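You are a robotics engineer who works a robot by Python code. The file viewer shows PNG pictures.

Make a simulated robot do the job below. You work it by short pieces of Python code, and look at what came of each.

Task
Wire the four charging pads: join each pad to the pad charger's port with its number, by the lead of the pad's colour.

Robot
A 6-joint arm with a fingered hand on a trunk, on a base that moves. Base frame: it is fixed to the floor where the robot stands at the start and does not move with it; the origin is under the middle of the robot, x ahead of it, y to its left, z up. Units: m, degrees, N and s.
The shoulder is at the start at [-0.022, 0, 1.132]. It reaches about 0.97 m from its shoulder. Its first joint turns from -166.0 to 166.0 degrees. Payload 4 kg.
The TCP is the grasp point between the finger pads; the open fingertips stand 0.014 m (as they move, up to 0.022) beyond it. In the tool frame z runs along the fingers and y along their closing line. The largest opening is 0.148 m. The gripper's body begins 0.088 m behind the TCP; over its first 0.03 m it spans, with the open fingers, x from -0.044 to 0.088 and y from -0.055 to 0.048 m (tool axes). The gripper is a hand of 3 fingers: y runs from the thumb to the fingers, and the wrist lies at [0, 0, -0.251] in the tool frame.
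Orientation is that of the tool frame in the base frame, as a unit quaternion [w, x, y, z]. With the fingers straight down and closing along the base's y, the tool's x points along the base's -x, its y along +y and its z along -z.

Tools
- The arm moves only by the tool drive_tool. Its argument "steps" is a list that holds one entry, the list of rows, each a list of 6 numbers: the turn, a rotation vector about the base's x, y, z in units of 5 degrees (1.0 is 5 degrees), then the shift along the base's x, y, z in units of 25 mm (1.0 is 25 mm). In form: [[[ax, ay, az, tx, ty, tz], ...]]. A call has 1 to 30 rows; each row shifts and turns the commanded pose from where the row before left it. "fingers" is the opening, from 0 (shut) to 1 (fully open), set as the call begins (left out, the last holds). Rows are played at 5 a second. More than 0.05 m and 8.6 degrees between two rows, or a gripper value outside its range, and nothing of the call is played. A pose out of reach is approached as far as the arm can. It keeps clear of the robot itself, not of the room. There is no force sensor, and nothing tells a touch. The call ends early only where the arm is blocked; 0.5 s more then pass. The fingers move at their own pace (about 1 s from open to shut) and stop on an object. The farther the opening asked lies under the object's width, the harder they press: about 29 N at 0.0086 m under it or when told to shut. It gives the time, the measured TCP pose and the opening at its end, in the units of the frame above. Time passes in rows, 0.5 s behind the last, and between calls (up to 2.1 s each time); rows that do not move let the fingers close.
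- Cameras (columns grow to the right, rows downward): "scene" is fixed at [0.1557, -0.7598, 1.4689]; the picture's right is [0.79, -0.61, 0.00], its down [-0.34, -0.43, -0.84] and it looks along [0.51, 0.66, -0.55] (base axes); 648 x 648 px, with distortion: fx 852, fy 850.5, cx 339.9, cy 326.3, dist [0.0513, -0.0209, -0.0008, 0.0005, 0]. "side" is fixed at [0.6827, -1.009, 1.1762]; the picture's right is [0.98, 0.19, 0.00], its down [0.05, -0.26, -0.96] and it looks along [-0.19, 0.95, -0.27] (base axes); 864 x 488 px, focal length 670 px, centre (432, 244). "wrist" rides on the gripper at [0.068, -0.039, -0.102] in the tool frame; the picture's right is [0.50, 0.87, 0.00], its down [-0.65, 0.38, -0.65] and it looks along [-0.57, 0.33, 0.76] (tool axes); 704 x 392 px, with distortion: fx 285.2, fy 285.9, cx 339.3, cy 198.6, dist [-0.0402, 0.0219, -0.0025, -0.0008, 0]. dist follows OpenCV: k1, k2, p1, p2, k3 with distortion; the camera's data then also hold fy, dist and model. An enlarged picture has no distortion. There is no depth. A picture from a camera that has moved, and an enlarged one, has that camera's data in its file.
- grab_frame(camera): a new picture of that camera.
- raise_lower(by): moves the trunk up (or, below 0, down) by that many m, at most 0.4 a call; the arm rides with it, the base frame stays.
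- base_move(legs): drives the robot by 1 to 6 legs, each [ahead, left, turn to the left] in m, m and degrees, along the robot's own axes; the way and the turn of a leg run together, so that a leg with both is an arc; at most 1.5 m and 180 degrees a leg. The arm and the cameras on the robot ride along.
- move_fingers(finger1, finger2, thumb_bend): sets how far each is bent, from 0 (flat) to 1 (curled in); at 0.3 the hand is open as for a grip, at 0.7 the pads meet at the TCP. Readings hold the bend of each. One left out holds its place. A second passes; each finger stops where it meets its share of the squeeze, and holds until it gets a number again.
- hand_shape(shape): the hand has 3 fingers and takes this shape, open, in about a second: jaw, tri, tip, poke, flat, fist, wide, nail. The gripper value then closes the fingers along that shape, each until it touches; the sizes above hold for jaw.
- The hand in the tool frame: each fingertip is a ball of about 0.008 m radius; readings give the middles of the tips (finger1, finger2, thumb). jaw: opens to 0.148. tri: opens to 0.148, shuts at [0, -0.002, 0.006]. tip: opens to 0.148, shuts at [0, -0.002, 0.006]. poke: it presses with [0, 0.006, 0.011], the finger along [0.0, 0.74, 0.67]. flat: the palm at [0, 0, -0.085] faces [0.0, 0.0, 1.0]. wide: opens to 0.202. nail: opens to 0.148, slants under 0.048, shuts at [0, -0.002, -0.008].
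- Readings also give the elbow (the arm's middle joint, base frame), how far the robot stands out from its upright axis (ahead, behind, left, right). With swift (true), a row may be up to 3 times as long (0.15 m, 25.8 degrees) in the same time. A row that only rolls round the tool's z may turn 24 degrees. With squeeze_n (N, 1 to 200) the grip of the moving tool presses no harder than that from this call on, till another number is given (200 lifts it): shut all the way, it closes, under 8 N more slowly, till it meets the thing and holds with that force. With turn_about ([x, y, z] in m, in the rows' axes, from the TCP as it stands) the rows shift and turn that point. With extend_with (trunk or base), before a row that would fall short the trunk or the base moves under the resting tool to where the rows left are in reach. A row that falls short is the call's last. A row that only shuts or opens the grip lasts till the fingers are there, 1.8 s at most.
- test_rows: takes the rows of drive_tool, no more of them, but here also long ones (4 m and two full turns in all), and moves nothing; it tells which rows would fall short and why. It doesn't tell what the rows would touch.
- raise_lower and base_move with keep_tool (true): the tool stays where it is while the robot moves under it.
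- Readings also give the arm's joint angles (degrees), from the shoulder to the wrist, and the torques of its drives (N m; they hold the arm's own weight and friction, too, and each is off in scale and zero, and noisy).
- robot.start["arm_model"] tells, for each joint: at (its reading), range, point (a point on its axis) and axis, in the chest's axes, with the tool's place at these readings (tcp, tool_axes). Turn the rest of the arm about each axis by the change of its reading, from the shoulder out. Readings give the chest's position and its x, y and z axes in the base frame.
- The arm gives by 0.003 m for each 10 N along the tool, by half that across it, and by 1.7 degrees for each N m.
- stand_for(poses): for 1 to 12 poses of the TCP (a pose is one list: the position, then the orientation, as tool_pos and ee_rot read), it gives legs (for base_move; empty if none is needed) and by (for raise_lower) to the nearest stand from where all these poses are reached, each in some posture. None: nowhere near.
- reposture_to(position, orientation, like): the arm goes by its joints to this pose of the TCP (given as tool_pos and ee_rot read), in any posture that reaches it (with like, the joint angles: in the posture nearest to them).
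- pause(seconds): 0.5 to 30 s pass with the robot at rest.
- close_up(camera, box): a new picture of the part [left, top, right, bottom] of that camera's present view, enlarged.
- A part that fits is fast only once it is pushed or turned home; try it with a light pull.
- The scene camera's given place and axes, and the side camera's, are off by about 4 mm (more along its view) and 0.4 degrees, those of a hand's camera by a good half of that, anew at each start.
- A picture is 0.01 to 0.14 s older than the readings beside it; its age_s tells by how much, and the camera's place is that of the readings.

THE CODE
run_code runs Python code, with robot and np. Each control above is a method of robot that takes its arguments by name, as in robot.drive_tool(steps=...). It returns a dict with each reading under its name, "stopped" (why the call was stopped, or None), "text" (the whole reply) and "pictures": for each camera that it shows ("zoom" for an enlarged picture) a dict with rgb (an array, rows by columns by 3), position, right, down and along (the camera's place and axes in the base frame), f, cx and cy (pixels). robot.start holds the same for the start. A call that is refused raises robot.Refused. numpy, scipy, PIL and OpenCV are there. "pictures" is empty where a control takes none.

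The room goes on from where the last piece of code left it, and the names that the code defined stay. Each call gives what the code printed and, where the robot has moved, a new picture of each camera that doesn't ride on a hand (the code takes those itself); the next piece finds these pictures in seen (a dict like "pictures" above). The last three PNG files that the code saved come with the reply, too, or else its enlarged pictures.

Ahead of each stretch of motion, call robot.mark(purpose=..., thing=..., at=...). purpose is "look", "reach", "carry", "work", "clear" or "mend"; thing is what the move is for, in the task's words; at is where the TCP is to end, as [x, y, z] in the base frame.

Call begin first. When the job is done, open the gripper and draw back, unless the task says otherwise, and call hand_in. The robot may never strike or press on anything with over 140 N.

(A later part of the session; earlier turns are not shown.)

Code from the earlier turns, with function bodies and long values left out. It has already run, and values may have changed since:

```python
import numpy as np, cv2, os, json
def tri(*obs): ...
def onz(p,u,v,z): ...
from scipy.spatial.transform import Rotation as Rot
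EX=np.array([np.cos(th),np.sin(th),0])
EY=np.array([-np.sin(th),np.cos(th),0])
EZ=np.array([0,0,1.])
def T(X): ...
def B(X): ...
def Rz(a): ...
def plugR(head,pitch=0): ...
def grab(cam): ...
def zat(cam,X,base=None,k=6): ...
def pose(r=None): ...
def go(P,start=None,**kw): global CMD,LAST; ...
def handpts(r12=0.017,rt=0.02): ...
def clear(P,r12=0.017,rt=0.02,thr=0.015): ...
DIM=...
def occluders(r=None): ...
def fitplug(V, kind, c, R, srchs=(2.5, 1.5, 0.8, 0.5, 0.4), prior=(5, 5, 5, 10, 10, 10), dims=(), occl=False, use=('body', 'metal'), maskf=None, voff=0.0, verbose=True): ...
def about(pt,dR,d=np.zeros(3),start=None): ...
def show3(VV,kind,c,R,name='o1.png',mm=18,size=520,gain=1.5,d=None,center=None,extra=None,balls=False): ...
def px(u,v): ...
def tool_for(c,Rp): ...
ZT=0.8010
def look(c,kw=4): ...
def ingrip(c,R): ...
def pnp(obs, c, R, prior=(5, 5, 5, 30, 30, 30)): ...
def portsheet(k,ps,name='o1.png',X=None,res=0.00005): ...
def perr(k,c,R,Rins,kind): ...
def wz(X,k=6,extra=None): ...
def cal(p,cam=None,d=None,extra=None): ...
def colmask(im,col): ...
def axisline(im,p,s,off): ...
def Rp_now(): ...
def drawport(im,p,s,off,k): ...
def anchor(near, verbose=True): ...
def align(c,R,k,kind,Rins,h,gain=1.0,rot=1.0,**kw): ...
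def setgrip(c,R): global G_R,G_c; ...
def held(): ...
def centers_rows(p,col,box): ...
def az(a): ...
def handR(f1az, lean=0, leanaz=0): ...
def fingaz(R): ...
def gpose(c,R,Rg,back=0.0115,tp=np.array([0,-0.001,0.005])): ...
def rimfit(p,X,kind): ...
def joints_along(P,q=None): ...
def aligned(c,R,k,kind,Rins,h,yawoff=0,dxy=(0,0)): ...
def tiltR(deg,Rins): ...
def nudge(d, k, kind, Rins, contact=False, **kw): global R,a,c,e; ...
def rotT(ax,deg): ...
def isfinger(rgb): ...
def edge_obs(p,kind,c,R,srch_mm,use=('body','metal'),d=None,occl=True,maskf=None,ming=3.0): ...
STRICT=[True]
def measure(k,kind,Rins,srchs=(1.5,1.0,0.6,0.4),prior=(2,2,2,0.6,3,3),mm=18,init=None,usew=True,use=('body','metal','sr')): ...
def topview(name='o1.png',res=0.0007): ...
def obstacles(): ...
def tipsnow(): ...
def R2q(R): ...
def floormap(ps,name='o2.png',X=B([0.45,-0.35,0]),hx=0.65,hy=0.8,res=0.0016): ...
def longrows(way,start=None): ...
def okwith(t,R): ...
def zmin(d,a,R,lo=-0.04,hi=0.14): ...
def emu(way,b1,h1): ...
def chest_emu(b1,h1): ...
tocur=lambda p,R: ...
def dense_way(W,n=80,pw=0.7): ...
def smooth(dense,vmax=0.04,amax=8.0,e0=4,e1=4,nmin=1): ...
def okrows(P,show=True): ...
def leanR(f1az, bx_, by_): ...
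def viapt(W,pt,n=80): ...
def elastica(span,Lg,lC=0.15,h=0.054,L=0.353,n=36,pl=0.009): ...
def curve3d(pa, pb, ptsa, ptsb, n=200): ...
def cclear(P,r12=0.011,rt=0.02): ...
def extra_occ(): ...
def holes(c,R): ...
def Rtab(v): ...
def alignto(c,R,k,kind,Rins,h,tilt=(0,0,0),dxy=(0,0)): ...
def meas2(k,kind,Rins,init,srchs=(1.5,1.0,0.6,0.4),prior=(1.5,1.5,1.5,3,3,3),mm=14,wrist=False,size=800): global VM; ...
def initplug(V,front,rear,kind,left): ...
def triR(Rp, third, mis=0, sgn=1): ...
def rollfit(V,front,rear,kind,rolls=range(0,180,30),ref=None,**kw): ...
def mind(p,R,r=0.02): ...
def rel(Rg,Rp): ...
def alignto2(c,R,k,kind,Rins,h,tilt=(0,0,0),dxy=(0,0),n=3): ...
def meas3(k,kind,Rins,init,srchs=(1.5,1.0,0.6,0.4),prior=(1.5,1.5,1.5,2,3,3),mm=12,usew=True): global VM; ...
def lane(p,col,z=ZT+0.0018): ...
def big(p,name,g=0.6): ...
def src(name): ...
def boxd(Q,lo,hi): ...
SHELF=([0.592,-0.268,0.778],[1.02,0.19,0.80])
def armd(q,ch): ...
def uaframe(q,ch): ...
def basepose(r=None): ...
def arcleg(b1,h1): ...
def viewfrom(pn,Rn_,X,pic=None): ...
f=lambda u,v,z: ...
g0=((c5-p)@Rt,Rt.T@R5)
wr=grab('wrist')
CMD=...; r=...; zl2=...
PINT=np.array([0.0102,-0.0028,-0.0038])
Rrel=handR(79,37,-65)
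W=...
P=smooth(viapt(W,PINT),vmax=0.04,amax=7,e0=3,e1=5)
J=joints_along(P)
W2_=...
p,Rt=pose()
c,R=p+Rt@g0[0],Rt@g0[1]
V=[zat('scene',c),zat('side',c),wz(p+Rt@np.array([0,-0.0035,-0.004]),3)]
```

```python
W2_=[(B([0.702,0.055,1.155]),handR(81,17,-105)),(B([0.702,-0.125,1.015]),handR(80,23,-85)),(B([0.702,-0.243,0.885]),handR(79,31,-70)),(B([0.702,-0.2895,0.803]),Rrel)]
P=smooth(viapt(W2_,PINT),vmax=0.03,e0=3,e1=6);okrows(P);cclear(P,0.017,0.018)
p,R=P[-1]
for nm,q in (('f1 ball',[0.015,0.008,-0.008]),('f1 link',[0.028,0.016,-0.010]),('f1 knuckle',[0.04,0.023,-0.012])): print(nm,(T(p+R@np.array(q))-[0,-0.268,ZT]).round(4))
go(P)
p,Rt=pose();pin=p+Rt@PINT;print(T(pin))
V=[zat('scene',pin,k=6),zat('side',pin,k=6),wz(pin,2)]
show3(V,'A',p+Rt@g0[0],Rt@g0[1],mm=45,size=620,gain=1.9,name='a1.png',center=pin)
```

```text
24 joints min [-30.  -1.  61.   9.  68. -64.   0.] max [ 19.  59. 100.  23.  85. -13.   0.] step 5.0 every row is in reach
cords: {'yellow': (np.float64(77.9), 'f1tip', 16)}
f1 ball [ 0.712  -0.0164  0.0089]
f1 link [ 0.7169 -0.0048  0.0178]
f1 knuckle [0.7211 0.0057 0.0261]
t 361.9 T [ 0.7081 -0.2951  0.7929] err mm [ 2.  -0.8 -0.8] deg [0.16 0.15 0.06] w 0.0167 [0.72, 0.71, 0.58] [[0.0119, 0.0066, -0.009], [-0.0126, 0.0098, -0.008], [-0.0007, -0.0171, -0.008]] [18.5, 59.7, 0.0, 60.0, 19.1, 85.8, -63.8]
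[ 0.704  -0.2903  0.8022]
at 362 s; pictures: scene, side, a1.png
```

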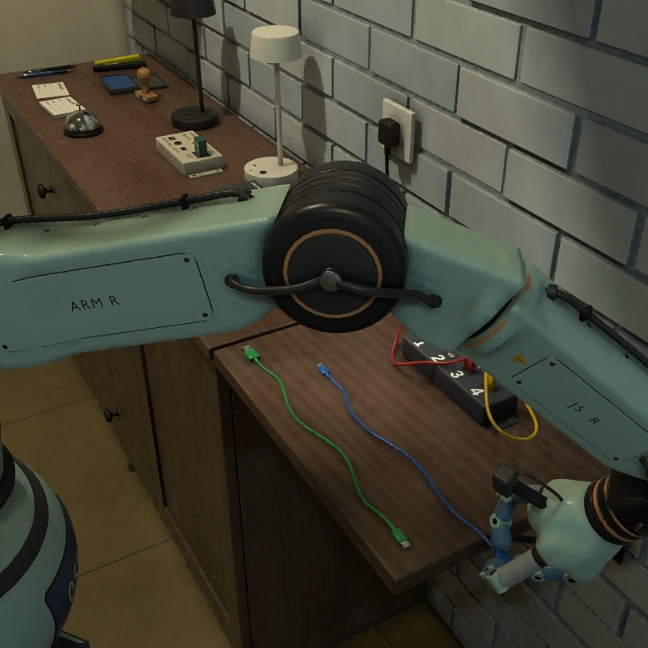

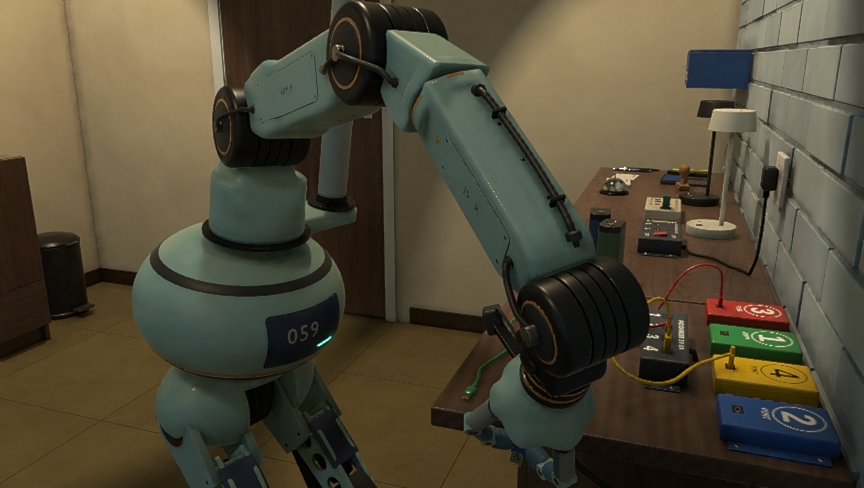

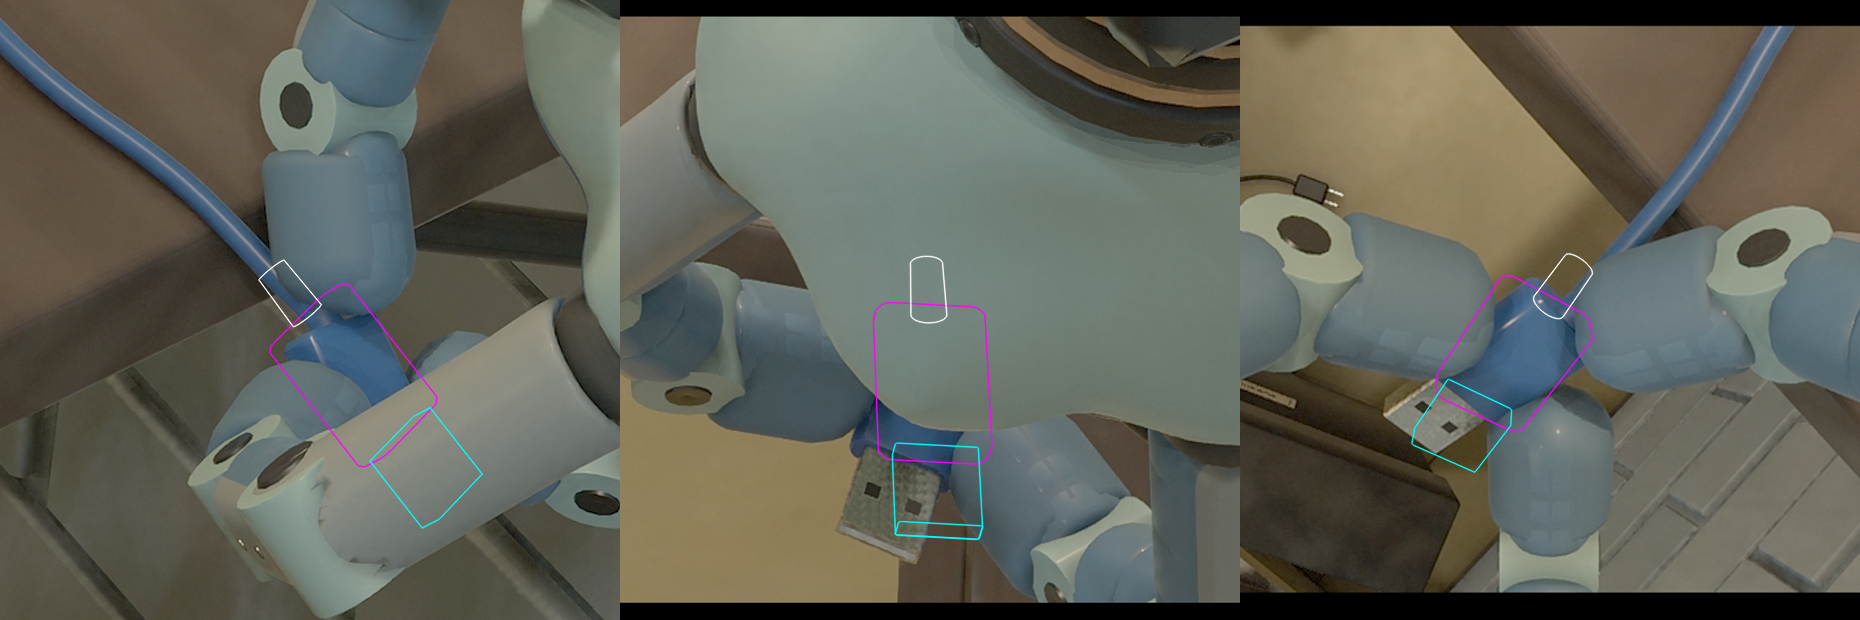

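```python
Vr=V
c_,R_=p+Rt@g0[0],Rt@g0[1]
ob=[((0.0116,-0.0059,0.00225),px(838,527)),((0.0116,0.0059,0.00225),px(921,553)),((0,-0.0059,0.00225),px(860,450)),((0.0116,-0.0059,0.00225),px(1384,413)),((0.0116,0.0059,0.00225),px(1436,452)),((-0.021,0,0),px(322,330)),((-0.021,-0.0075,0.003),px(1530,280))]
c6,R6=pnp(ob,c_,R_,prior=(4,4,4,25,25,25))
STRICT[0]=False
c6,R6,d,VV=fitplug([Vr[2],Vr[0],Vr[1]],'A',c6,R6,occl=occluders(),srchs=(1.0,0.6,0.4),prior=(1.5,1.5,1.5,4,4,4),use=('body','metal'),voff=1.0);STRICT[0]=True
ingrip(c6,R6);pin=c6-R6[:,0]*0.021;print('pin',T(pin))
def hangyaw(R):
    ax=np.cross(R[:,0],-EZ);Q=Rot.from_rotvec(ax/np.linalg.norm(ax)*np.arccos(-R[2,0])).as_matrix();t=T(Q@R[:,2]);return np.degrees(np.arctan2(t[1],t[0]))
print('top az if it swings down',hangyaw(R6))
show3(VV,'A',c6,R6,mm=30,size=620,gain=1.9,name='a1.png',center=c6-R6[:,0]*0.012,balls=True)
```

```text
pnp [ 0.705  -0.3074  0.7858] fwd [-0.082  -0.8798 -0.4682] top [ 0.0985 -0.4747  0.8746] res mm [ 1.  -0.4  0.7 -0.4  1.3  0.4 -0.9 -1.2 -1.3  0.1 -1.1 -0.3 -0.6  1. ]
fit [ 0.7055 -0.3071  0.7888] fwd [-0.082 -0.885 -0.458] left [ 0.947  0.074 -0.313] n [113, 35, 92] sd [0.1  0.08 0.19 0.33 0.29 0.13] {} voff [ 1.47  2.5  -1.54  1.8 ]
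balls in plug frame (fwd,left,up) mm [[-25.3, 3.5, 9.0], [-3.7, 15.4, 6.4], [-5.3, -14.0, 5.2]] tool z in plug [-0.098  0.046 -0.994] tool x [-0.93  -0.359  0.075]
pin [ 0.7072 -0.2885  0.7985]
top az if it swings down -74.73016377994813
at 362 s; pictures: a1.png
```

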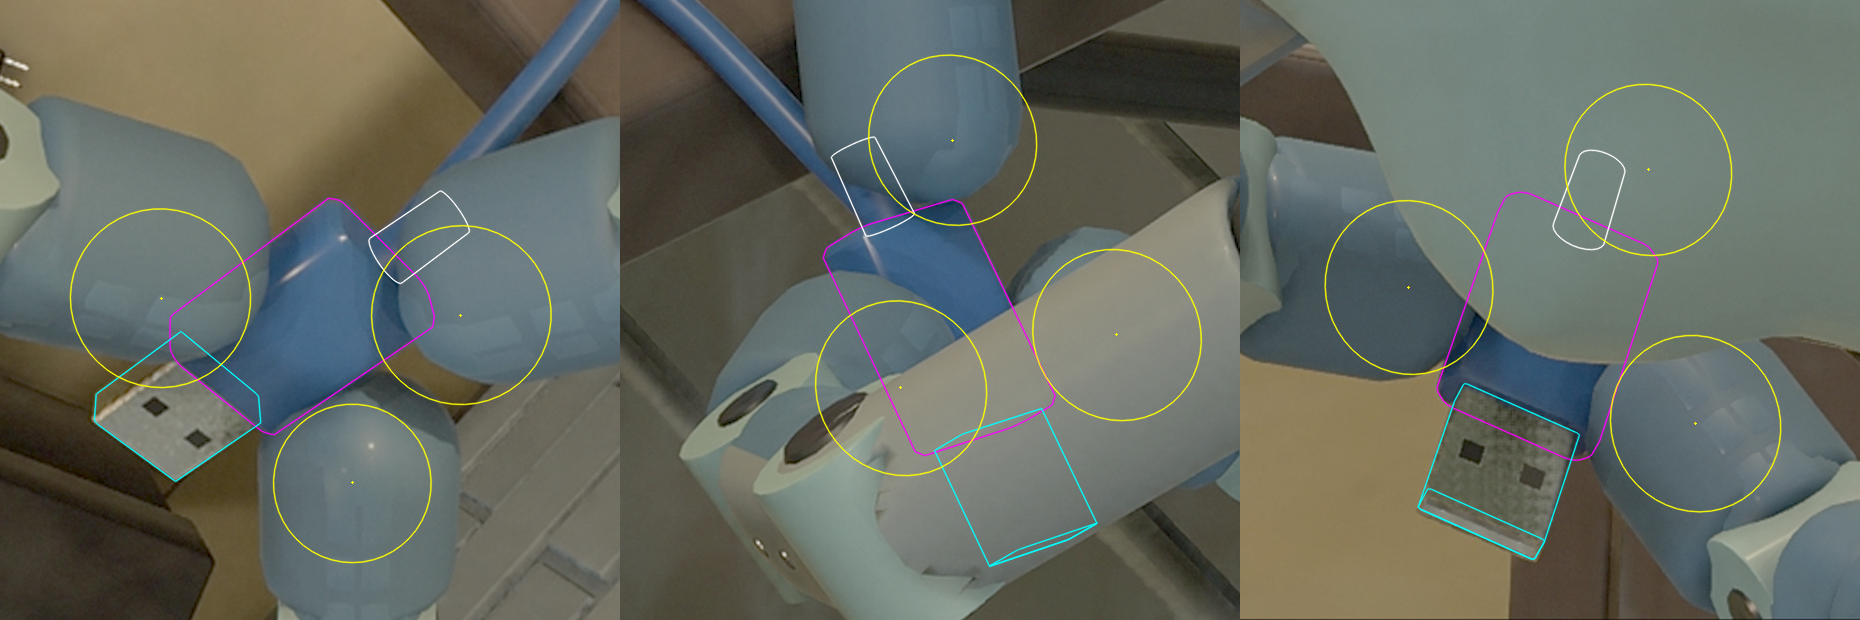

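```python
p,Rt=CMD;pinc=pin-(pose()[0]-p)
robot.mark(purpose='clear',thing='blue lead: let the large plug hang at the near edge',at=list(map(float,p-EZ*0.002)))
P=[about(pinc,Rz(a),B([0,-0.0012*s,-0.002*s])) for a,s in ((4,0.5),(8,1))];okrows(P)
go(P)
go([CMD]*2,fingers=0.27)
X=pin-EZ*0.016
V=[zat('scene',X,k=6),zat('side',X,k=6),wz(X,2)]
show3(V,None,X,Rt,mm=45,size=620,gain=1.9,name='a1.png',center=X)
```

```text
2 joints min [ 17.  60.  57.  15.  87. -68.   0.] max [ 18.  61.  59.  17.  88. -66.   0.] step 2.0 every row is in reach
t 362.9 T [ 0.7081 -0.2962  0.7925] err mm [ 1.1 -0.9  0.8] deg [0.15 0.23 0.01] w 0.016 [0.72, 0.71, 0.58] [[0.0119, 0.0066, -0.009], [-0.0123, 0.0088, -0.0078], [-0.0007, -0.0171, -0.008]] [16.9, 61.6, 0.0, 55.9, 15.4, 89.0, -67.8]
t 364.4 T [ 0.7081 -0.2963  0.7923] err mm [ 1.1 -1.   0.6] deg [ 0.11  0.24 -0.07] w 0.039 [0.63, 0.64, 0.52] [[0.0241, 0.0139, -0.0081], [-0.0239, 0.0141, -0.0079], [0.0003, -0.0274, -0.0076]] [16.9, 61.6, 0.0, 55.9, 15.4, 88.9, -67.8]
at 364 s; pictures: scene, side, a1.png
```

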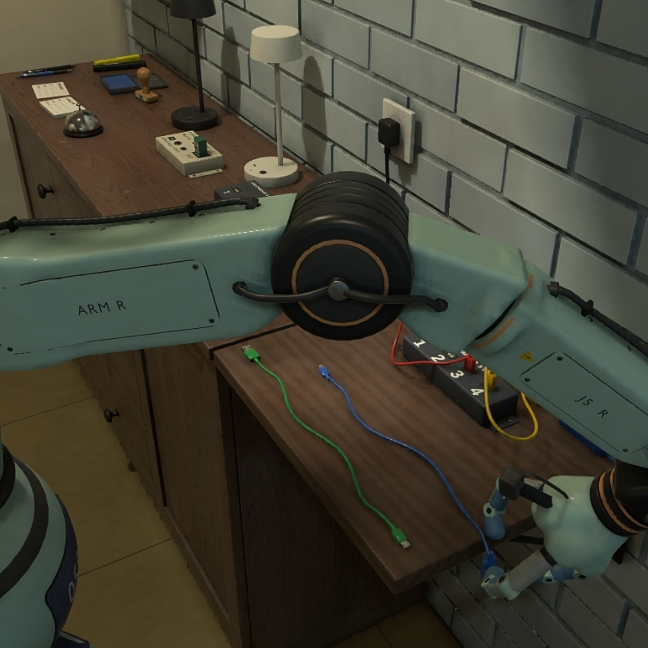

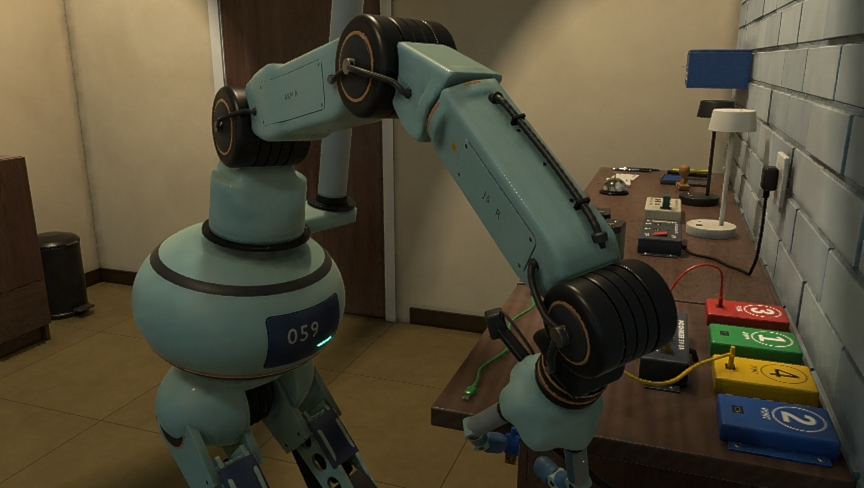

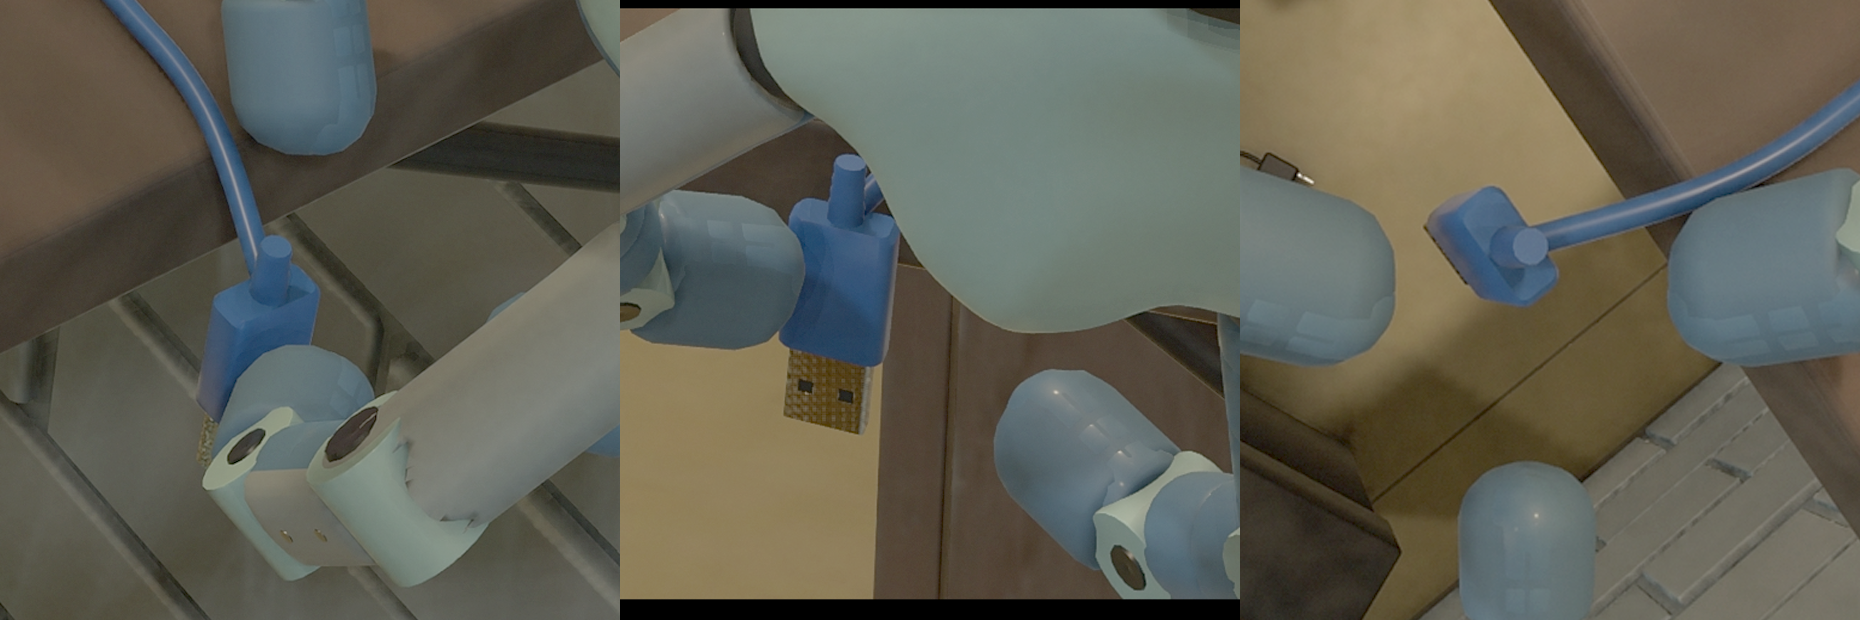

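```python
Vh=V
pinH,e=tri(px(270,297),px(846,220),px(1509,246));print(T(pinH),e)
STRICT[0]=False
cH,RH,d,VV=fitplug([Vh[2],Vh[0],Vh[1]],'A',pinH-EZ*0.021,plugR(-100,90),occl=occluders(),srchs=(2,1.5,1.0,0.6,0.4),prior=(3,3,3,12,12,12),use=('body','metal','sr'),voff=1.0);STRICT[0]=True
show3(VV,'A',cH,RH,mm=30,size=620,gain=1.9,name='a1.png',center=cH+EZ*0.008)
print('top az',np.degrees(np.arctan2(*T(RH[:,2])[[1,0]])),'pin',T(cH-RH[:,0]*0.021))
```

```text
[ 0.6948 -0.2915  0.7961] [0.0008652471344750228, 0.0002082434877028859, 0.0007323276041027873]
fit [ 0.6935 -0.2909  0.7741] fwd [-0.049 -0.014 -0.999] left [ 0.999  0.001 -0.049] n [140, 113, 184] sd [0.2  0.02 0.04 0.17 0.06 0.04] {} voff [ 1.08 -0.17 -0.17 -0.61]
top az -89.89626368140961 pin [ 0.6946 -0.2906  0.7951]
at 364 s; pictures: a1.png
```

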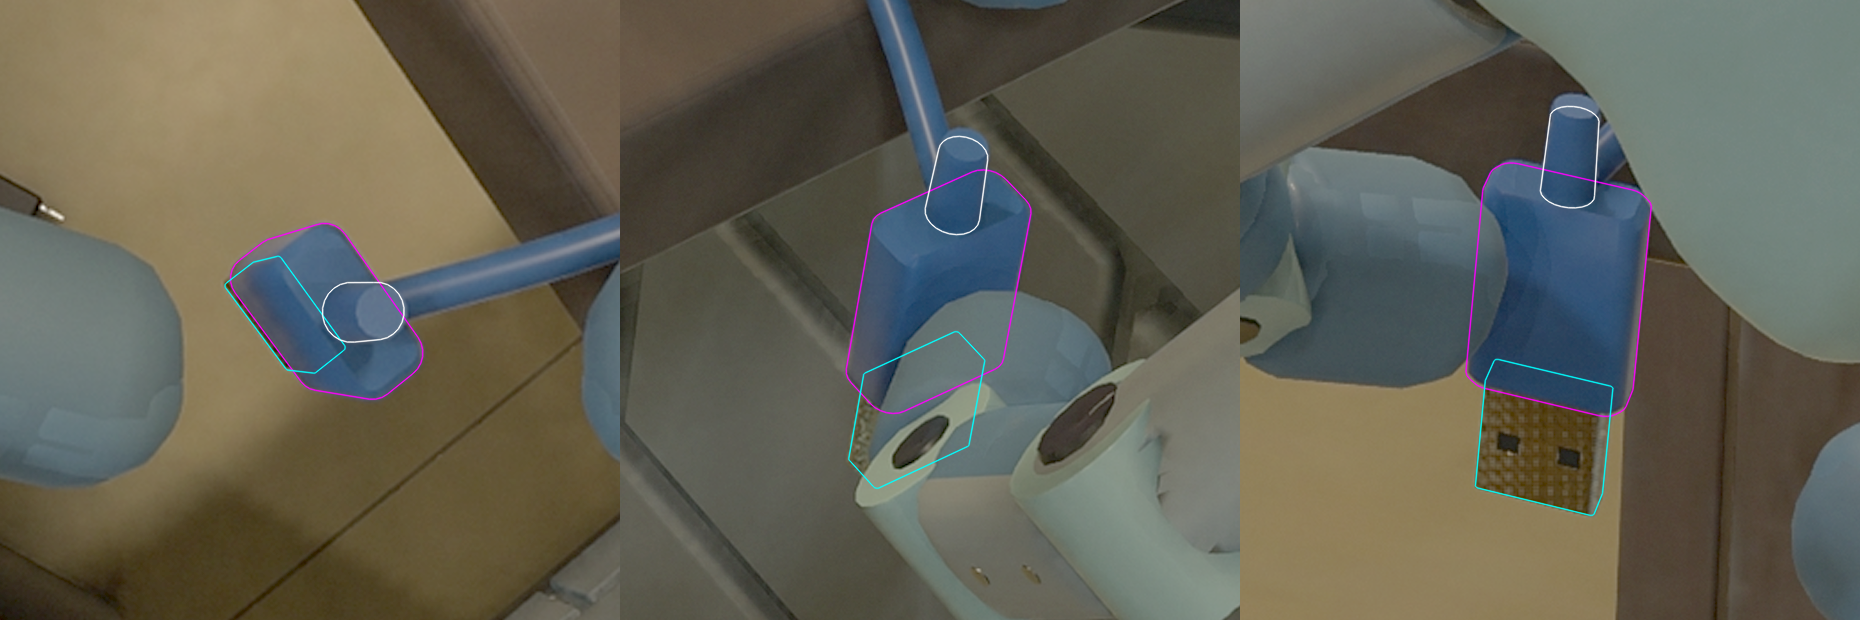

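```python
X=cH+EZ*0.008
V=[wz(X,2),zat('scene',X,k=6),zat('side',X,k=6)]
STRICT[0]=False
cH,RH,d,VV=fitplug(V,'A',cH,RH,occl=occluders(),srchs=(2,1.5,1.0,0.6,0.4),prior=(3,3,3,12,12,12),use=('body','metal','sr'),voff=1.0);STRICT[0]=True
print('top az',np.degrees(np.arctan2(*T(RH[:,2])[[1,0]])),'pin',T(cH-RH[:,0]*0.021));ingrip(cH,RH)
def plugd(Q,c,R,kind):
    D=DIM[kind];L=(Q-c)@R
    a=boxd(L,(-D['L'],-D['w']/2+D['r'],-D['t']/2+D['r']),(0,D['w']/2-D['r'],D['t']/2-D['r']))-D['r']
    b=boxd(L,(-D['L']-D['sl']-0.001,0,0),(-D['L'],0,0))-D['sr'];m=boxd(L,(0,-D['mw']/2,-D['mt']/2),(D['ml'],D['mw']/2,D['mt']/2))
    return np.minimum(np.minimum(a,b),m)
def gaps(P,c,R,kind,r):
    H,N=handpts(r,r);out={}
    for f in ('f1','f2','th'):
        I=[i for i,n in enumerate(N) if n[:2]==f];out[f]=round(min((plugd(p+H[I,:3]@Rt.T,c,R,kind)-H[I,3]).min() for p,Rt in P)*1000,1)
    return out
for f1 in (5,10,15):
  for ln,la in ((20,-90),(22,-70),(24,-55)):
    for off in (0,0.002):
        Rg=handR(f1,ln,la);g=cH-RH[:,0]*0.012-Rg@np.array([0,-0.0005,0.0055])-EY*off
        Pp=[(g-Rg[:,2]*s,Rg) for s in (0,0.005,0.01,0.015,0.02,0.03)];m=min(mind(p,R,0.0195) for p,R in Pp)
        print(f1,ln,la,off,'shelf',round(m[0]*1000,1),m[1],gaps(Pp[:1],cH,RH,'A',0.0195),gaps(Pp,cH,RH,'A',0.0195),np.round((g+np.array([[0.0104,0.006,0.006],[-0.0104,0.006,0.006],[0,-0.012,0.006]])@Rg.T-cH)@RH[:,0]*1000,1))
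```

```text
fit [ 0.6935 -0.2909  0.7741] fwd [-0.05  -0.014 -0.999] left [ 0.999  0.002 -0.05 ] n [140, 115, 183] sd [0.2  0.03 0.04 0.18 0.06 0.05] {} voff [ 1.13 -0.17 -0.18 -0.64]
top az -89.86586882108588 pin [ 0.6946 -0.2906  0.795 ]
balls in plug frame (fwd,left,up) mm [[-39.5, 19.4, -13.9], [-10.8, 37.2, 20.2], [-25.6, -8.4, 22.3]] tool z in plug [ 0.804 -0.289 -0.519] tool x [-0.594 -0.37  -0.714]
5 20 -90 0 shelf -1.5 thtip {'f1': np.float64(3.8), 'f2': np.float64(5.0), 'th': np.float64(4.0)} {'f1': np.float64(3.4), 'f2': np.float64(5.0), 'th': np.float64(2.1)} [-12.4  -7.3 -14.5]
5 20 -90 0.002 shelf 0.5 thtip {'f1': np.float64(3.8), 'f2': np.float64(7.0), 'th': np.float64(2.2)} {'f1': np.float64(3.6), 'f2': np.float64(7.0), 'th': np.float64(0.6)} [-12.3  -7.3 -14.5]
5 22 -70 0 shelf -0.9 thtip {'f1': np.float64(3.7), 'f2': np.float64(5.2), 'th': np.float64(3.6)} {'f1': np.float64(3.7), 'f2': np.float64(5.2), 'th': np.float64(1.8)} [-10.8  -7.8 -15.5]
5 22 -70 0.002 shelf 1.0 thtip {'f1': np.float64(3.7), 'f2': np.float64(7.2), 'th': np.float64(1.8)} {'f1': np.float64(3.7), 'f2': np.float64(7.2), 'th': np.float64(0.1)} [-10.8  -7.7 -15.5]
5 24 -55 0 shelf -0.7 thtip {'f1': np.float64(3.4), 'f2': np.float64(5.5), 'th': np.float64(3.4)} {'f1': np.float64(3.4), 'f2': np.float64(5.5), 'th': np.float64(1.6)} [ -9.5  -8.5 -16. ]
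5 24 -55 0.002 shelf 1.2 thtip {'f1': np.float64(3.4), 'f2': np.float64(7.5), 'th': np.float64(1.5)} {'f1': np.float64(3.4), 'f2': np.float64(7.5), 'th': np.float64(-0.1)} [ -9.5  -8.5 -16. ]
10 20 -90 0 shelf -0.4 thtip {'f1': np.float64(3.7), 'f2': np.float64(5.5), 'th': np.float64(3.8)} {'f1': np.float64(3.2), 'f2': np.float64(5.5), 'th': np.float64(1.9)} [-12.7  -7.2 -14.3]
10 20 -90 0.002 shelf 1.6 thtip {'f1': np.float64(3.6), 'f2': np.float64(7.5), 'th': np.float64(2.1)} {'f1': np.float64(3.3), 'f2': np.float64(7.5), 'th': np.float64(0.6)} [-12.7  -7.2 -14.3]
10 22 -70 0 shelf 0.2 thtip {'f1': np.float64(3.7), 'f2': np.float64(5.6), 'th': np.float64(3.3)} {'f1': np.float64(3.7), 'f2': np.float64(5.6), 'th': np.float64(1.5)} [-11.2  -7.6 -15.3]
10 22 -70 0.002 shelf 2.2 thtip {'f1': np.float64(3.5), 'f2': np.float64(7.6), 'th': np.float64(1.6)} {'f1': np.float64(3.5), 'f2': np.float64(7.6), 'th': np.float64(-0.0)} [-11.2  -7.5 -15.3]
10 24 -55 0 shelf 0.5 thtip {'f1': np.float64(3.5), 'f2': np.float64(5.9), 'th': np.float64(3.0)} {'f1': np.float64(3.5), 'f2': np.float64(5.9), 'th': np.float64(1.3)} [ -9.9  -8.2 -16. ]
10 24 -55 0.002 shelf 2.4 thtip {'f1': np.float64(3.3), 'f2': np.float64(7.9), 'th': np.float64(1.3)} {'f1': np.float64(3.3), 'f2': np.float64(7.9), 'th': np.float64(-0.4)} [ -9.9  -8.1 -15.9]
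15 20 -90 0 shelf 0.9 thtip {'f1': np.float64(3.5), 'f2': np.float64(5.9), 'th': np.float64(3.5)} {'f1': np.float64(3.0), 'f2': np.float64(5.9), 'th': np.float64(1.8)} [-13.1  -7.2 -14. ]
15 20 -90 0.002 shelf 2.9 thtip {'f1': np.float64(3.3), 'f2': np.float64(7.9), 'th': np.float64(1.9)} {'f1': np.float64(3.0), 'f2': np.float64(7.9), 'th': np.float64(0.7)} [-13.1  -7.1 -14. ]
15 22 -70 0 shelf 1.5 thtip {'f1': np.float64(3.7), 'f2': np.float64(6.0), 'th': np.float64(3.0)} {'f1': np.float64(3.7), 'f2': np.float64(6.0), 'th': np.float64(1.3)} [-11.6  -7.4 -15.1]
15 22 -70 0.002 shelf 3.5 thtip {'f1': np.float64(3.3), 'f2': np.float64(8.0), 'th': np.float64(1.5)} {'f1': np.float64(3.3), 'f2': np.float64(8.0), 'th': np.float64(-0.1)} [-11.6  -7.3 -15.1]
15 24 -55 0 shelf 1.8 thtip {'f1': np.float64(3.5), 'f2': np.float64(6.2), 'th': np.float64(2.7)} {'f1': np.float64(3.5), 'f2': np.float64(6.2), 'th': np.float64(1.0)} [-10.3  -7.9 -15.9]
15 24 -55 0.002 shelf 3.7 thtip {'f1': np.float64(3.1), 'f2': np.float64(8.2), 'th': np.float64(1.1)} {'f1': np.float64(3.1), 'f2': np.float64(8.2), 'th': np.float64(-0.6)} [-10.3  -7.9 -15.8]
at 364 s; pictures: 1828_zoom.png, 1829_zoom.png, 1830_zoom.png
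```

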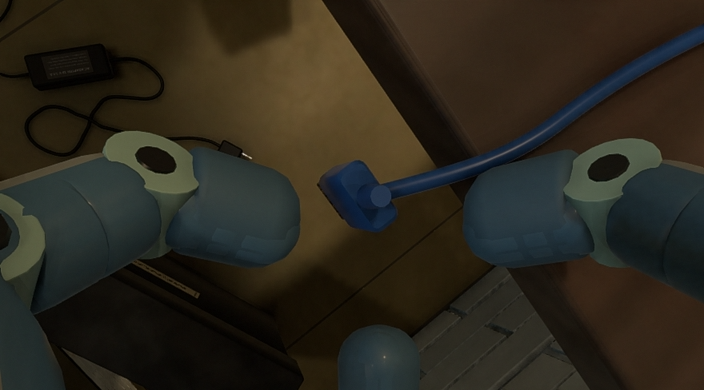

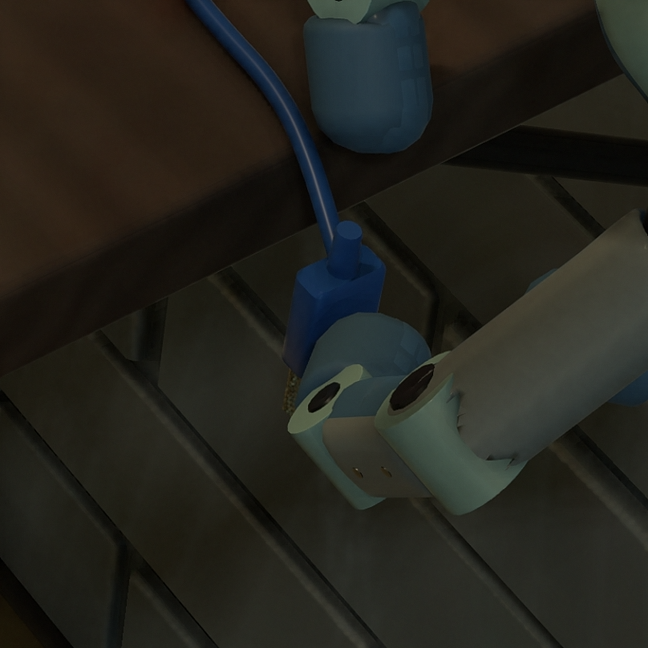

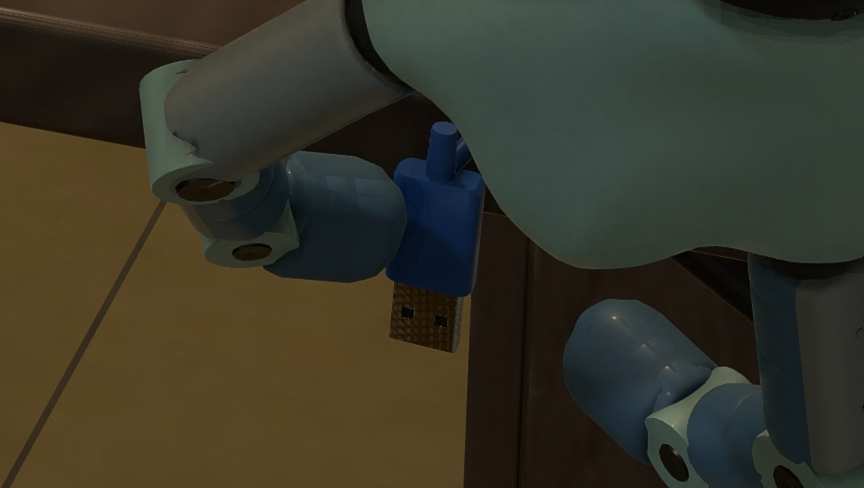

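```python
def gripat(f1,ln,off,ring=0.0135,la=-90,dx=0):
    Rg=handR(f1,ln,la);return cH-RH[:,0]*ring-Rg@np.array([0,-0.0005,0.0055])-EY*off+EX*dx,Rg
for ln in (12,15,18):
  for f1,off in ((18,0.002),(14,0.0025),(8,0.003)):
    g,Rg=gripat(f1,ln,off)
    Pp=[(g+(EZ*0.9-Rg[:,2]*0.1)*s,Rg) for s in (0,0.005,0.01,0.015,0.02,0.03)];m=min(mind(p,R,0.021) for p,R in Pp)
    print(f1,ln,off,'shelf',round(mind(g,Rg,0.021)[0]*1000,1),round(m[0]*1000,1),m[1],gaps(Pp[:1],cH,RH,'A',0.021),gaps(Pp,cH,RH,'A',0.021),np.round((g+np.array([[0.0104,0.006,0.006],[-0.0104,0.006,0.006],[0,-0.012,0.006]])@Rg.T-cH)@RH[:,0]*1000,1))
# back-off in nail shape
p,Rt=CMD
pb=B([0.695,-0.310,0.845]);Rb=handR(22,20,-90)
Wb=[CMD,(p-Rt[:,2]*0.016+EZ*0.004,handR(82,35,-60)),(B([0.706,-0.312,0.832]),handR(58,28,-75)),(pb,Rb)]
Pb=smooth(dense_way(Wb),vmax=0.014,amax=8.3,e0=2,e1=1);okrows(Pb)
Ln=np.array([[d[0]*r,d[1]*r,z] for d in ((0.866,0.5),(-0.866,0.5),(0,-1)) for r,z in ((0.0275,-0.008),(0.04,-0.011),(0.055,-0.014))])
print([round((plugd(p+Ln@R.T,cH,RH,'A').min()-0.0095)*1000,1) for p,R in Pb]);print([round((boxd(T(p+Ln@R.T),*SHELF).min()-0.0095)*1000,1) for p,R in Pb])
clear([Pb[-1]],0.082,0.082,thr=0.03);print(gaps([Pb[-1]],cH,RH,'A',0.021))
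```

```text
18 12 0.002 shelf 0.7 0.7 thtip {'f1': np.float64(4.6), 'f2': np.float64(10.4), 'th': np.float64(3.7)} {'f1': np.float64(4.3), 'f2': np.float64(10.4), 'th': np.float64(3.7)} [-14.3 -10.2 -14.3]
14 12 0.0025 shelf -0.0 -0.0 thtip {'f1': np.float64(4.8), 'f2': np.float64(10.6), 'th': np.float64(3.4)} {'f1': np.float64(4.5), 'f2': np.float64(10.6), 'th': np.float64(3.4)} [-14.1 -10.2 -14.4]
8 12 0.003 shelf -1.2 -1.2 thtip {'f1': np.float64(5.2), 'f2': np.float64(10.5), 'th': np.float64(3.1)} {'f1': np.float64(4.9), 'f2': np.float64(10.5), 'th': np.float64(3.1)} [-13.9 -10.2 -14.6]
18 15 0.002 shelf 1.6 1.6 thtip {'f1': np.float64(4.6), 'f2': np.float64(10.1), 'th': np.float64(3.6)} {'f1': np.float64(4.3), 'f2': np.float64(10.1), 'th': np.float64(3.6)} [-14.5  -9.6 -14.7]
14 15 0.0025 shelf 1.0 1.0 thtip {'f1': np.float64(4.8), 'f2': np.float64(10.3), 'th': np.float64(3.3)} {'f1': np.float64(4.5), 'f2': np.float64(10.3), 'th': np.float64(3.3)} [-14.3  -9.6 -14.8]
8 15 0.003 shelf -0.1 -0.1 thtip {'f1': np.float64(5.2), 'f2': np.float64(10.2), 'th': np.float64(3.0)} {'f1': np.float64(4.9), 'f2': np.float64(10.2), 'th': np.float64(3.0)} [-13.9  -9.6 -15.1]
18 18 0.002 shelf 2.4 2.4 thtip {'f1': np.float64(4.6), 'f2': np.float64(9.8), 'th': np.float64(3.5)} {'f1': np.float64(4.3), 'f2': np.float64(9.8), 'th': np.float64(3.5)} [-14.7  -9.  -15.1]
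14 18 0.0025 shelf 1.7 1.7 thtip {'f1': np.float64(4.8), 'f2': np.float64(10.0), 'th': np.float64(3.1)} {'f1': np.float64(4.5), 'f2': np.float64(10.0), 'th': np.float64(3.1)} [-14.4  -9.  -15.3]
8 18 0.003 shelf 0.6 0.6 thtip {'f1': np.float64(5.2), 'f2': np.float64(9.9), 'th': np.float64(2.8)} {'f1': np.float64(4.9), 'f2': np.float64(9.9), 'th': np.float64(2.8)} [-14.   -9.1 -15.6]
11 joints min [ 17.  39.  57.  16.  59. -67.   0.] max [ 21.  61.  88.  22.  88. -15.   0.] step 7.0 every row is in reach
[np.float64(11.5), np.float64(15.7), np.float64(23.4), np.float64(30.5), np.float64(34.4), np.float64(37.1), np.float64(39.6), np.float64(41.8), np.float64(43.9), np.float64(45.8), np.float64(46.7)]
[np.float64(8.2), np.float64(16.1), np.float64(28.1), np.float64(37.5), np.float64(42.5), np.float64(45.8), np.float64(48.5), np.float64(51.0), np.float64(53.2), np.float64(55.3), np.float64(55.5)]
clear: {}
{'f1': np.float64(33.3), 'f2': np.float64(36.1), 'th': np.float64(32.8)}
at 364 s; pictures: scene, side
```

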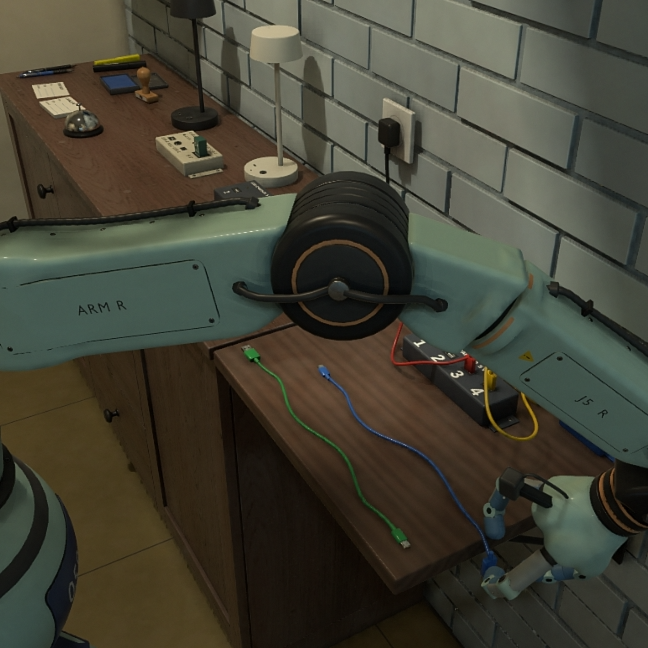

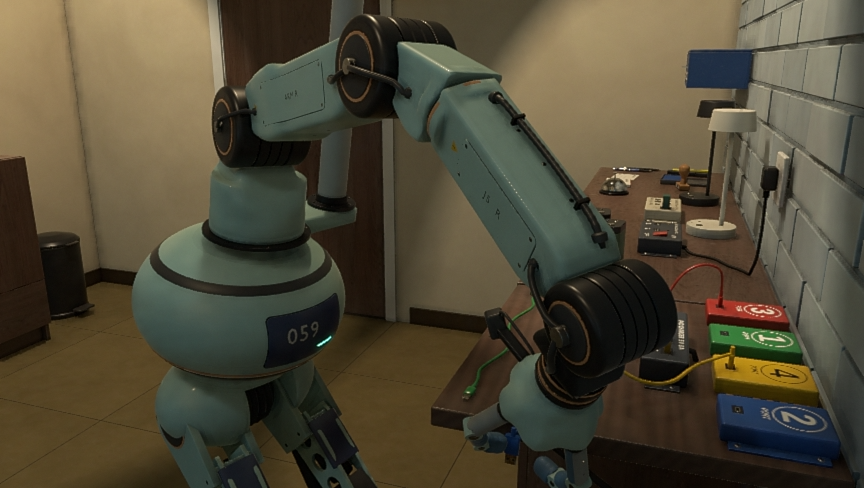

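```python
gH,RgH=gripat(16,18,0.0025)
robot.mark(purpose='reach',thing='blue lead: large plug',at=list(map(float,gH)))
go(Pb)
r=robot.hand_shape(shape='jaw');LAST=r
hov=gH+EZ*0.030-EY*0.004
P=smooth(dense_way([CMD,(hov+EZ*0.008-EY*0.006,handR(18,19,-90)),(hov,RgH)]),vmax=0.005,amax=3,e0=2,e1=2);okrows(P);clear(P,0.082,0.082,thr=0.012)
go(P,fingers=0.155,squeeze_n=16)
print((tipsnow()-pose()[0])@pose()[1])
V=[wz(X,3),zat('scene',X,k=6),zat('side',X,k=6)]
STRICT[0]=False
cH2,RH2,d,VV=fitplug(V,'A',cH,RH,occl=occluders(),srchs=(2,1.5,1.0,0.6,0.4),prior=(3,3,3,12,12,12),use=('body','metal','sr'),voff=1.0);STRICT[0]=True
show3(VV,'A',cH2,RH2,mm=36,size=620,gain=1.9,name='a1.png',center=cH+EZ*0.022,balls=True);ingrip(cH2,RH2)
```

```text
t 367.0 T [ 0.6961 -0.3109  0.8453] err mm [ 1.1 -0.9  0.3] deg [ 0.06  0.1  -0.24] w 0.039 [0.63, 0.64, 0.52] [[0.0241, 0.0139, -0.0081], [-0.0239, 0.0141, -0.0079], [0.0003, -0.0274, -0.0076]] [20.7, 39.4, 0.0, 87.1, 22.0, 59.7, -14.4]
8 joints min [ 19.  39.  88.  22.  54. -14.   0.] max [21. 40. 91. 22. 59. -8.  0.] step 1.0 every row is in reach
clear: {}
t 370.0 T [ 0.6954 -0.2998  0.8228] err mm [ 0.9 -0.6  0.1] deg [ 0.21 -0.01  0.18] w 0.0295 [0.63, 0.62, 0.61] [[0.0191, 0.0114, 0.0063], [-0.0192, 0.0107, 0.0062], [0.0005, -0.0247, 0.0061]] [19.1, 39.9, 0.0, 90.1, 21.7, 54.4, -8.3]
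[[ 0.0173  0.0097  0.0059]
 [-0.0186  0.0099  0.0057]
 [-0.0012 -0.0218  0.0056]]
fit [ 0.6937 -0.2906  0.7759] fwd [-0.051 -0.007 -0.999] left [ 0.999 -0.004 -0.051] n [129, 169, 173] sd [0.23 0.02 0.05 0.15 0.05 0.04] {} voff [ 0.83  1.42 -0.48  1.17]
balls in plug frame (fwd,left,up) mm [[-43.8, 20.9, 1.8], [-33.9, -5.5, 27.7], [-45.8, -18.2, -8.9]] tool z in plug [ 0.947  0.046 -0.319] tool x [-0.265  0.677 -0.687]
at 370 s; pictures: scene, side, a1.png
```

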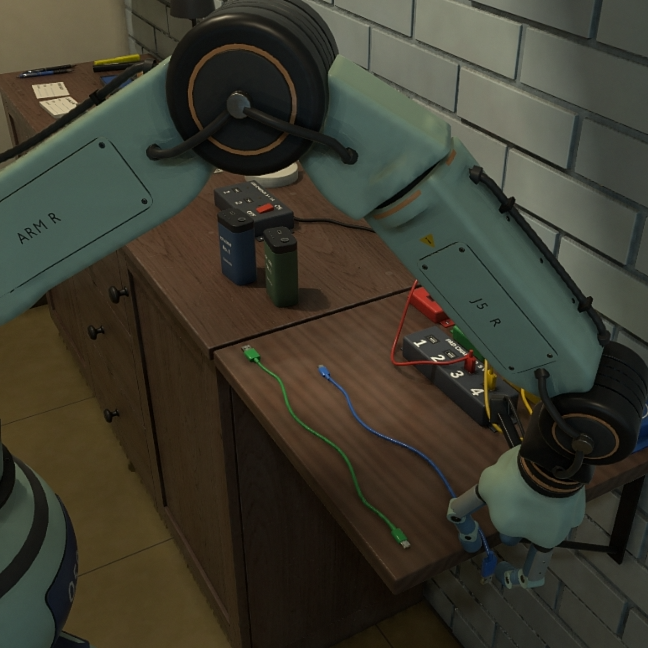

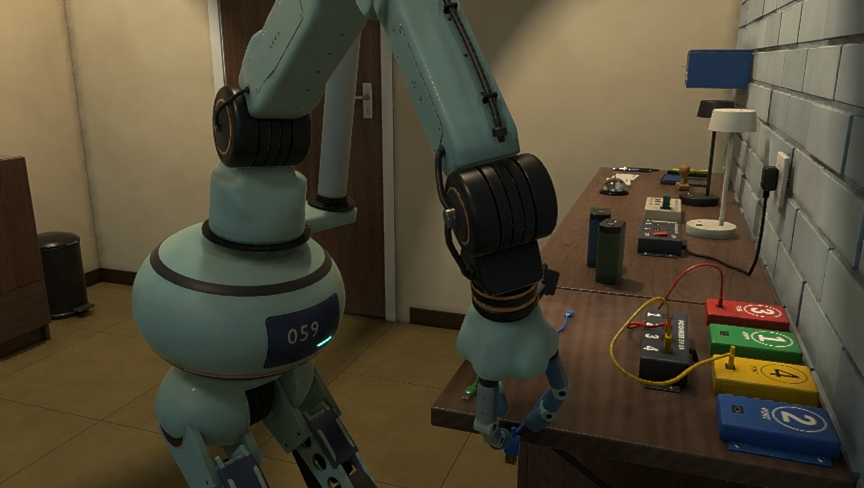

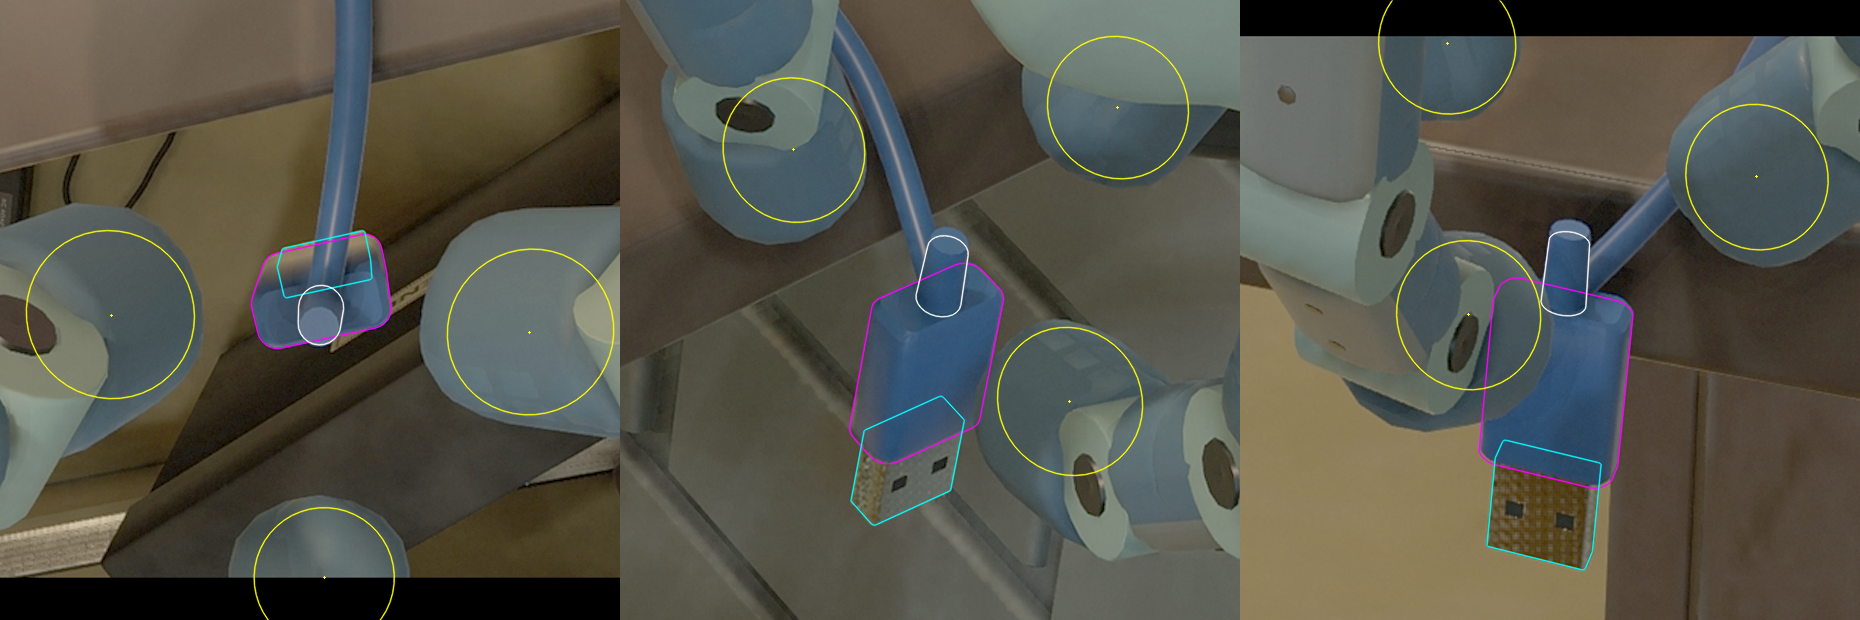

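```python
print('edge',T(onz(*px(20,166),0.7985)),T(onz(*px(600,33),0.7985)))
cH=(cH+cH2)/2;RH=RH2
ERR=B([0.0006,-0.0003,0.0])
g1,R1_=gripat(17,18,0.0030);g2,R2_=gripat(10,18,0.0032)
P=smooth(dense_way([CMD,(g1+EZ*0.014-EY*0.0005-ERR,R1_),(g1-ERR,R1_)]),vmax=0.007,amax=3,e0=2,e1=2)+[(g2-ERR,handR(13,18,-90)),(g2-ERR,R2_)];okrows(P)
tqf=np.array(LAST['joint torques'])
r=go(P);print(np.array(r['joint torques'])-tqf)
V=[wz(X,3),zat('scene',X,k=6),zat('side',X,k=6)]
STRICT[0]=False
cH3,RH3,d,VV=fitplug(V,'A',cH,RH,occl=occluders(),srchs=(2,1.5,1.0,0.6,0.4),prior=(3,3,3,12,12,12),use=('body','metal','sr'),voff=1.0);STRICT[0]=True
show3(VV,'A',cH3,RH3,mm=30,size=620,gain=1.9,name='a1.png',center=cH+EZ*0.012,balls=True);ingrip(cH3,RH3);print(rel(pose()[1],RH3))
```

```text
edge [ 0.6658 -0.2676  0.7985] [ 0.7298 -0.268   0.7985]
9 joints min [ 19.  40.  91.  22.  51. -10.   0.] max [19. 43. 91. 23. 54. -3.  0.] step 4.0 every row is in reach
t 372.2 T [ 0.6943 -0.2959  0.7925] err mm [ 0.2 -0.3 -1.1] deg [ 0.02 -0.3   0.3 ] w 0.0229 [0.64, 0.64, 0.64] [[0.0165, 0.0096, 0.005], [-0.0168, 0.0097, 0.006], [0.0006, -0.0194, 0.0052]] [18.6, 42.6, 0.0, 90.6, 22.7, 51.0, -3.5]
[ 0.41 -0.54  0.16  0.46  0.03 -0.02 -0.06]
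fit [ 0.6939 -0.2906  0.7754] fwd [-0.05  -0.005 -0.999] left [ 0.999  0.    -0.05 ] n [140, 163, 166] sd [0.19 0.03 0.05 0.15 0.06 0.05] {} voff [ 0.77  1.12 -0.53  0.31]
balls in plug frame (fwd,left,up) mm [[-14.3, 18.5, 0.7], [-5.3, -6.4, 20.9], [-16.2, -12.6, -10.6]] tool z in plug [ 0.948  0.051 -0.314] tool x [-0.244  0.751 -0.614]
(np.float64(18.551099726842025), np.float64(10.790997410925826))
at 372 s; pictures: scene, side, a1.png
```

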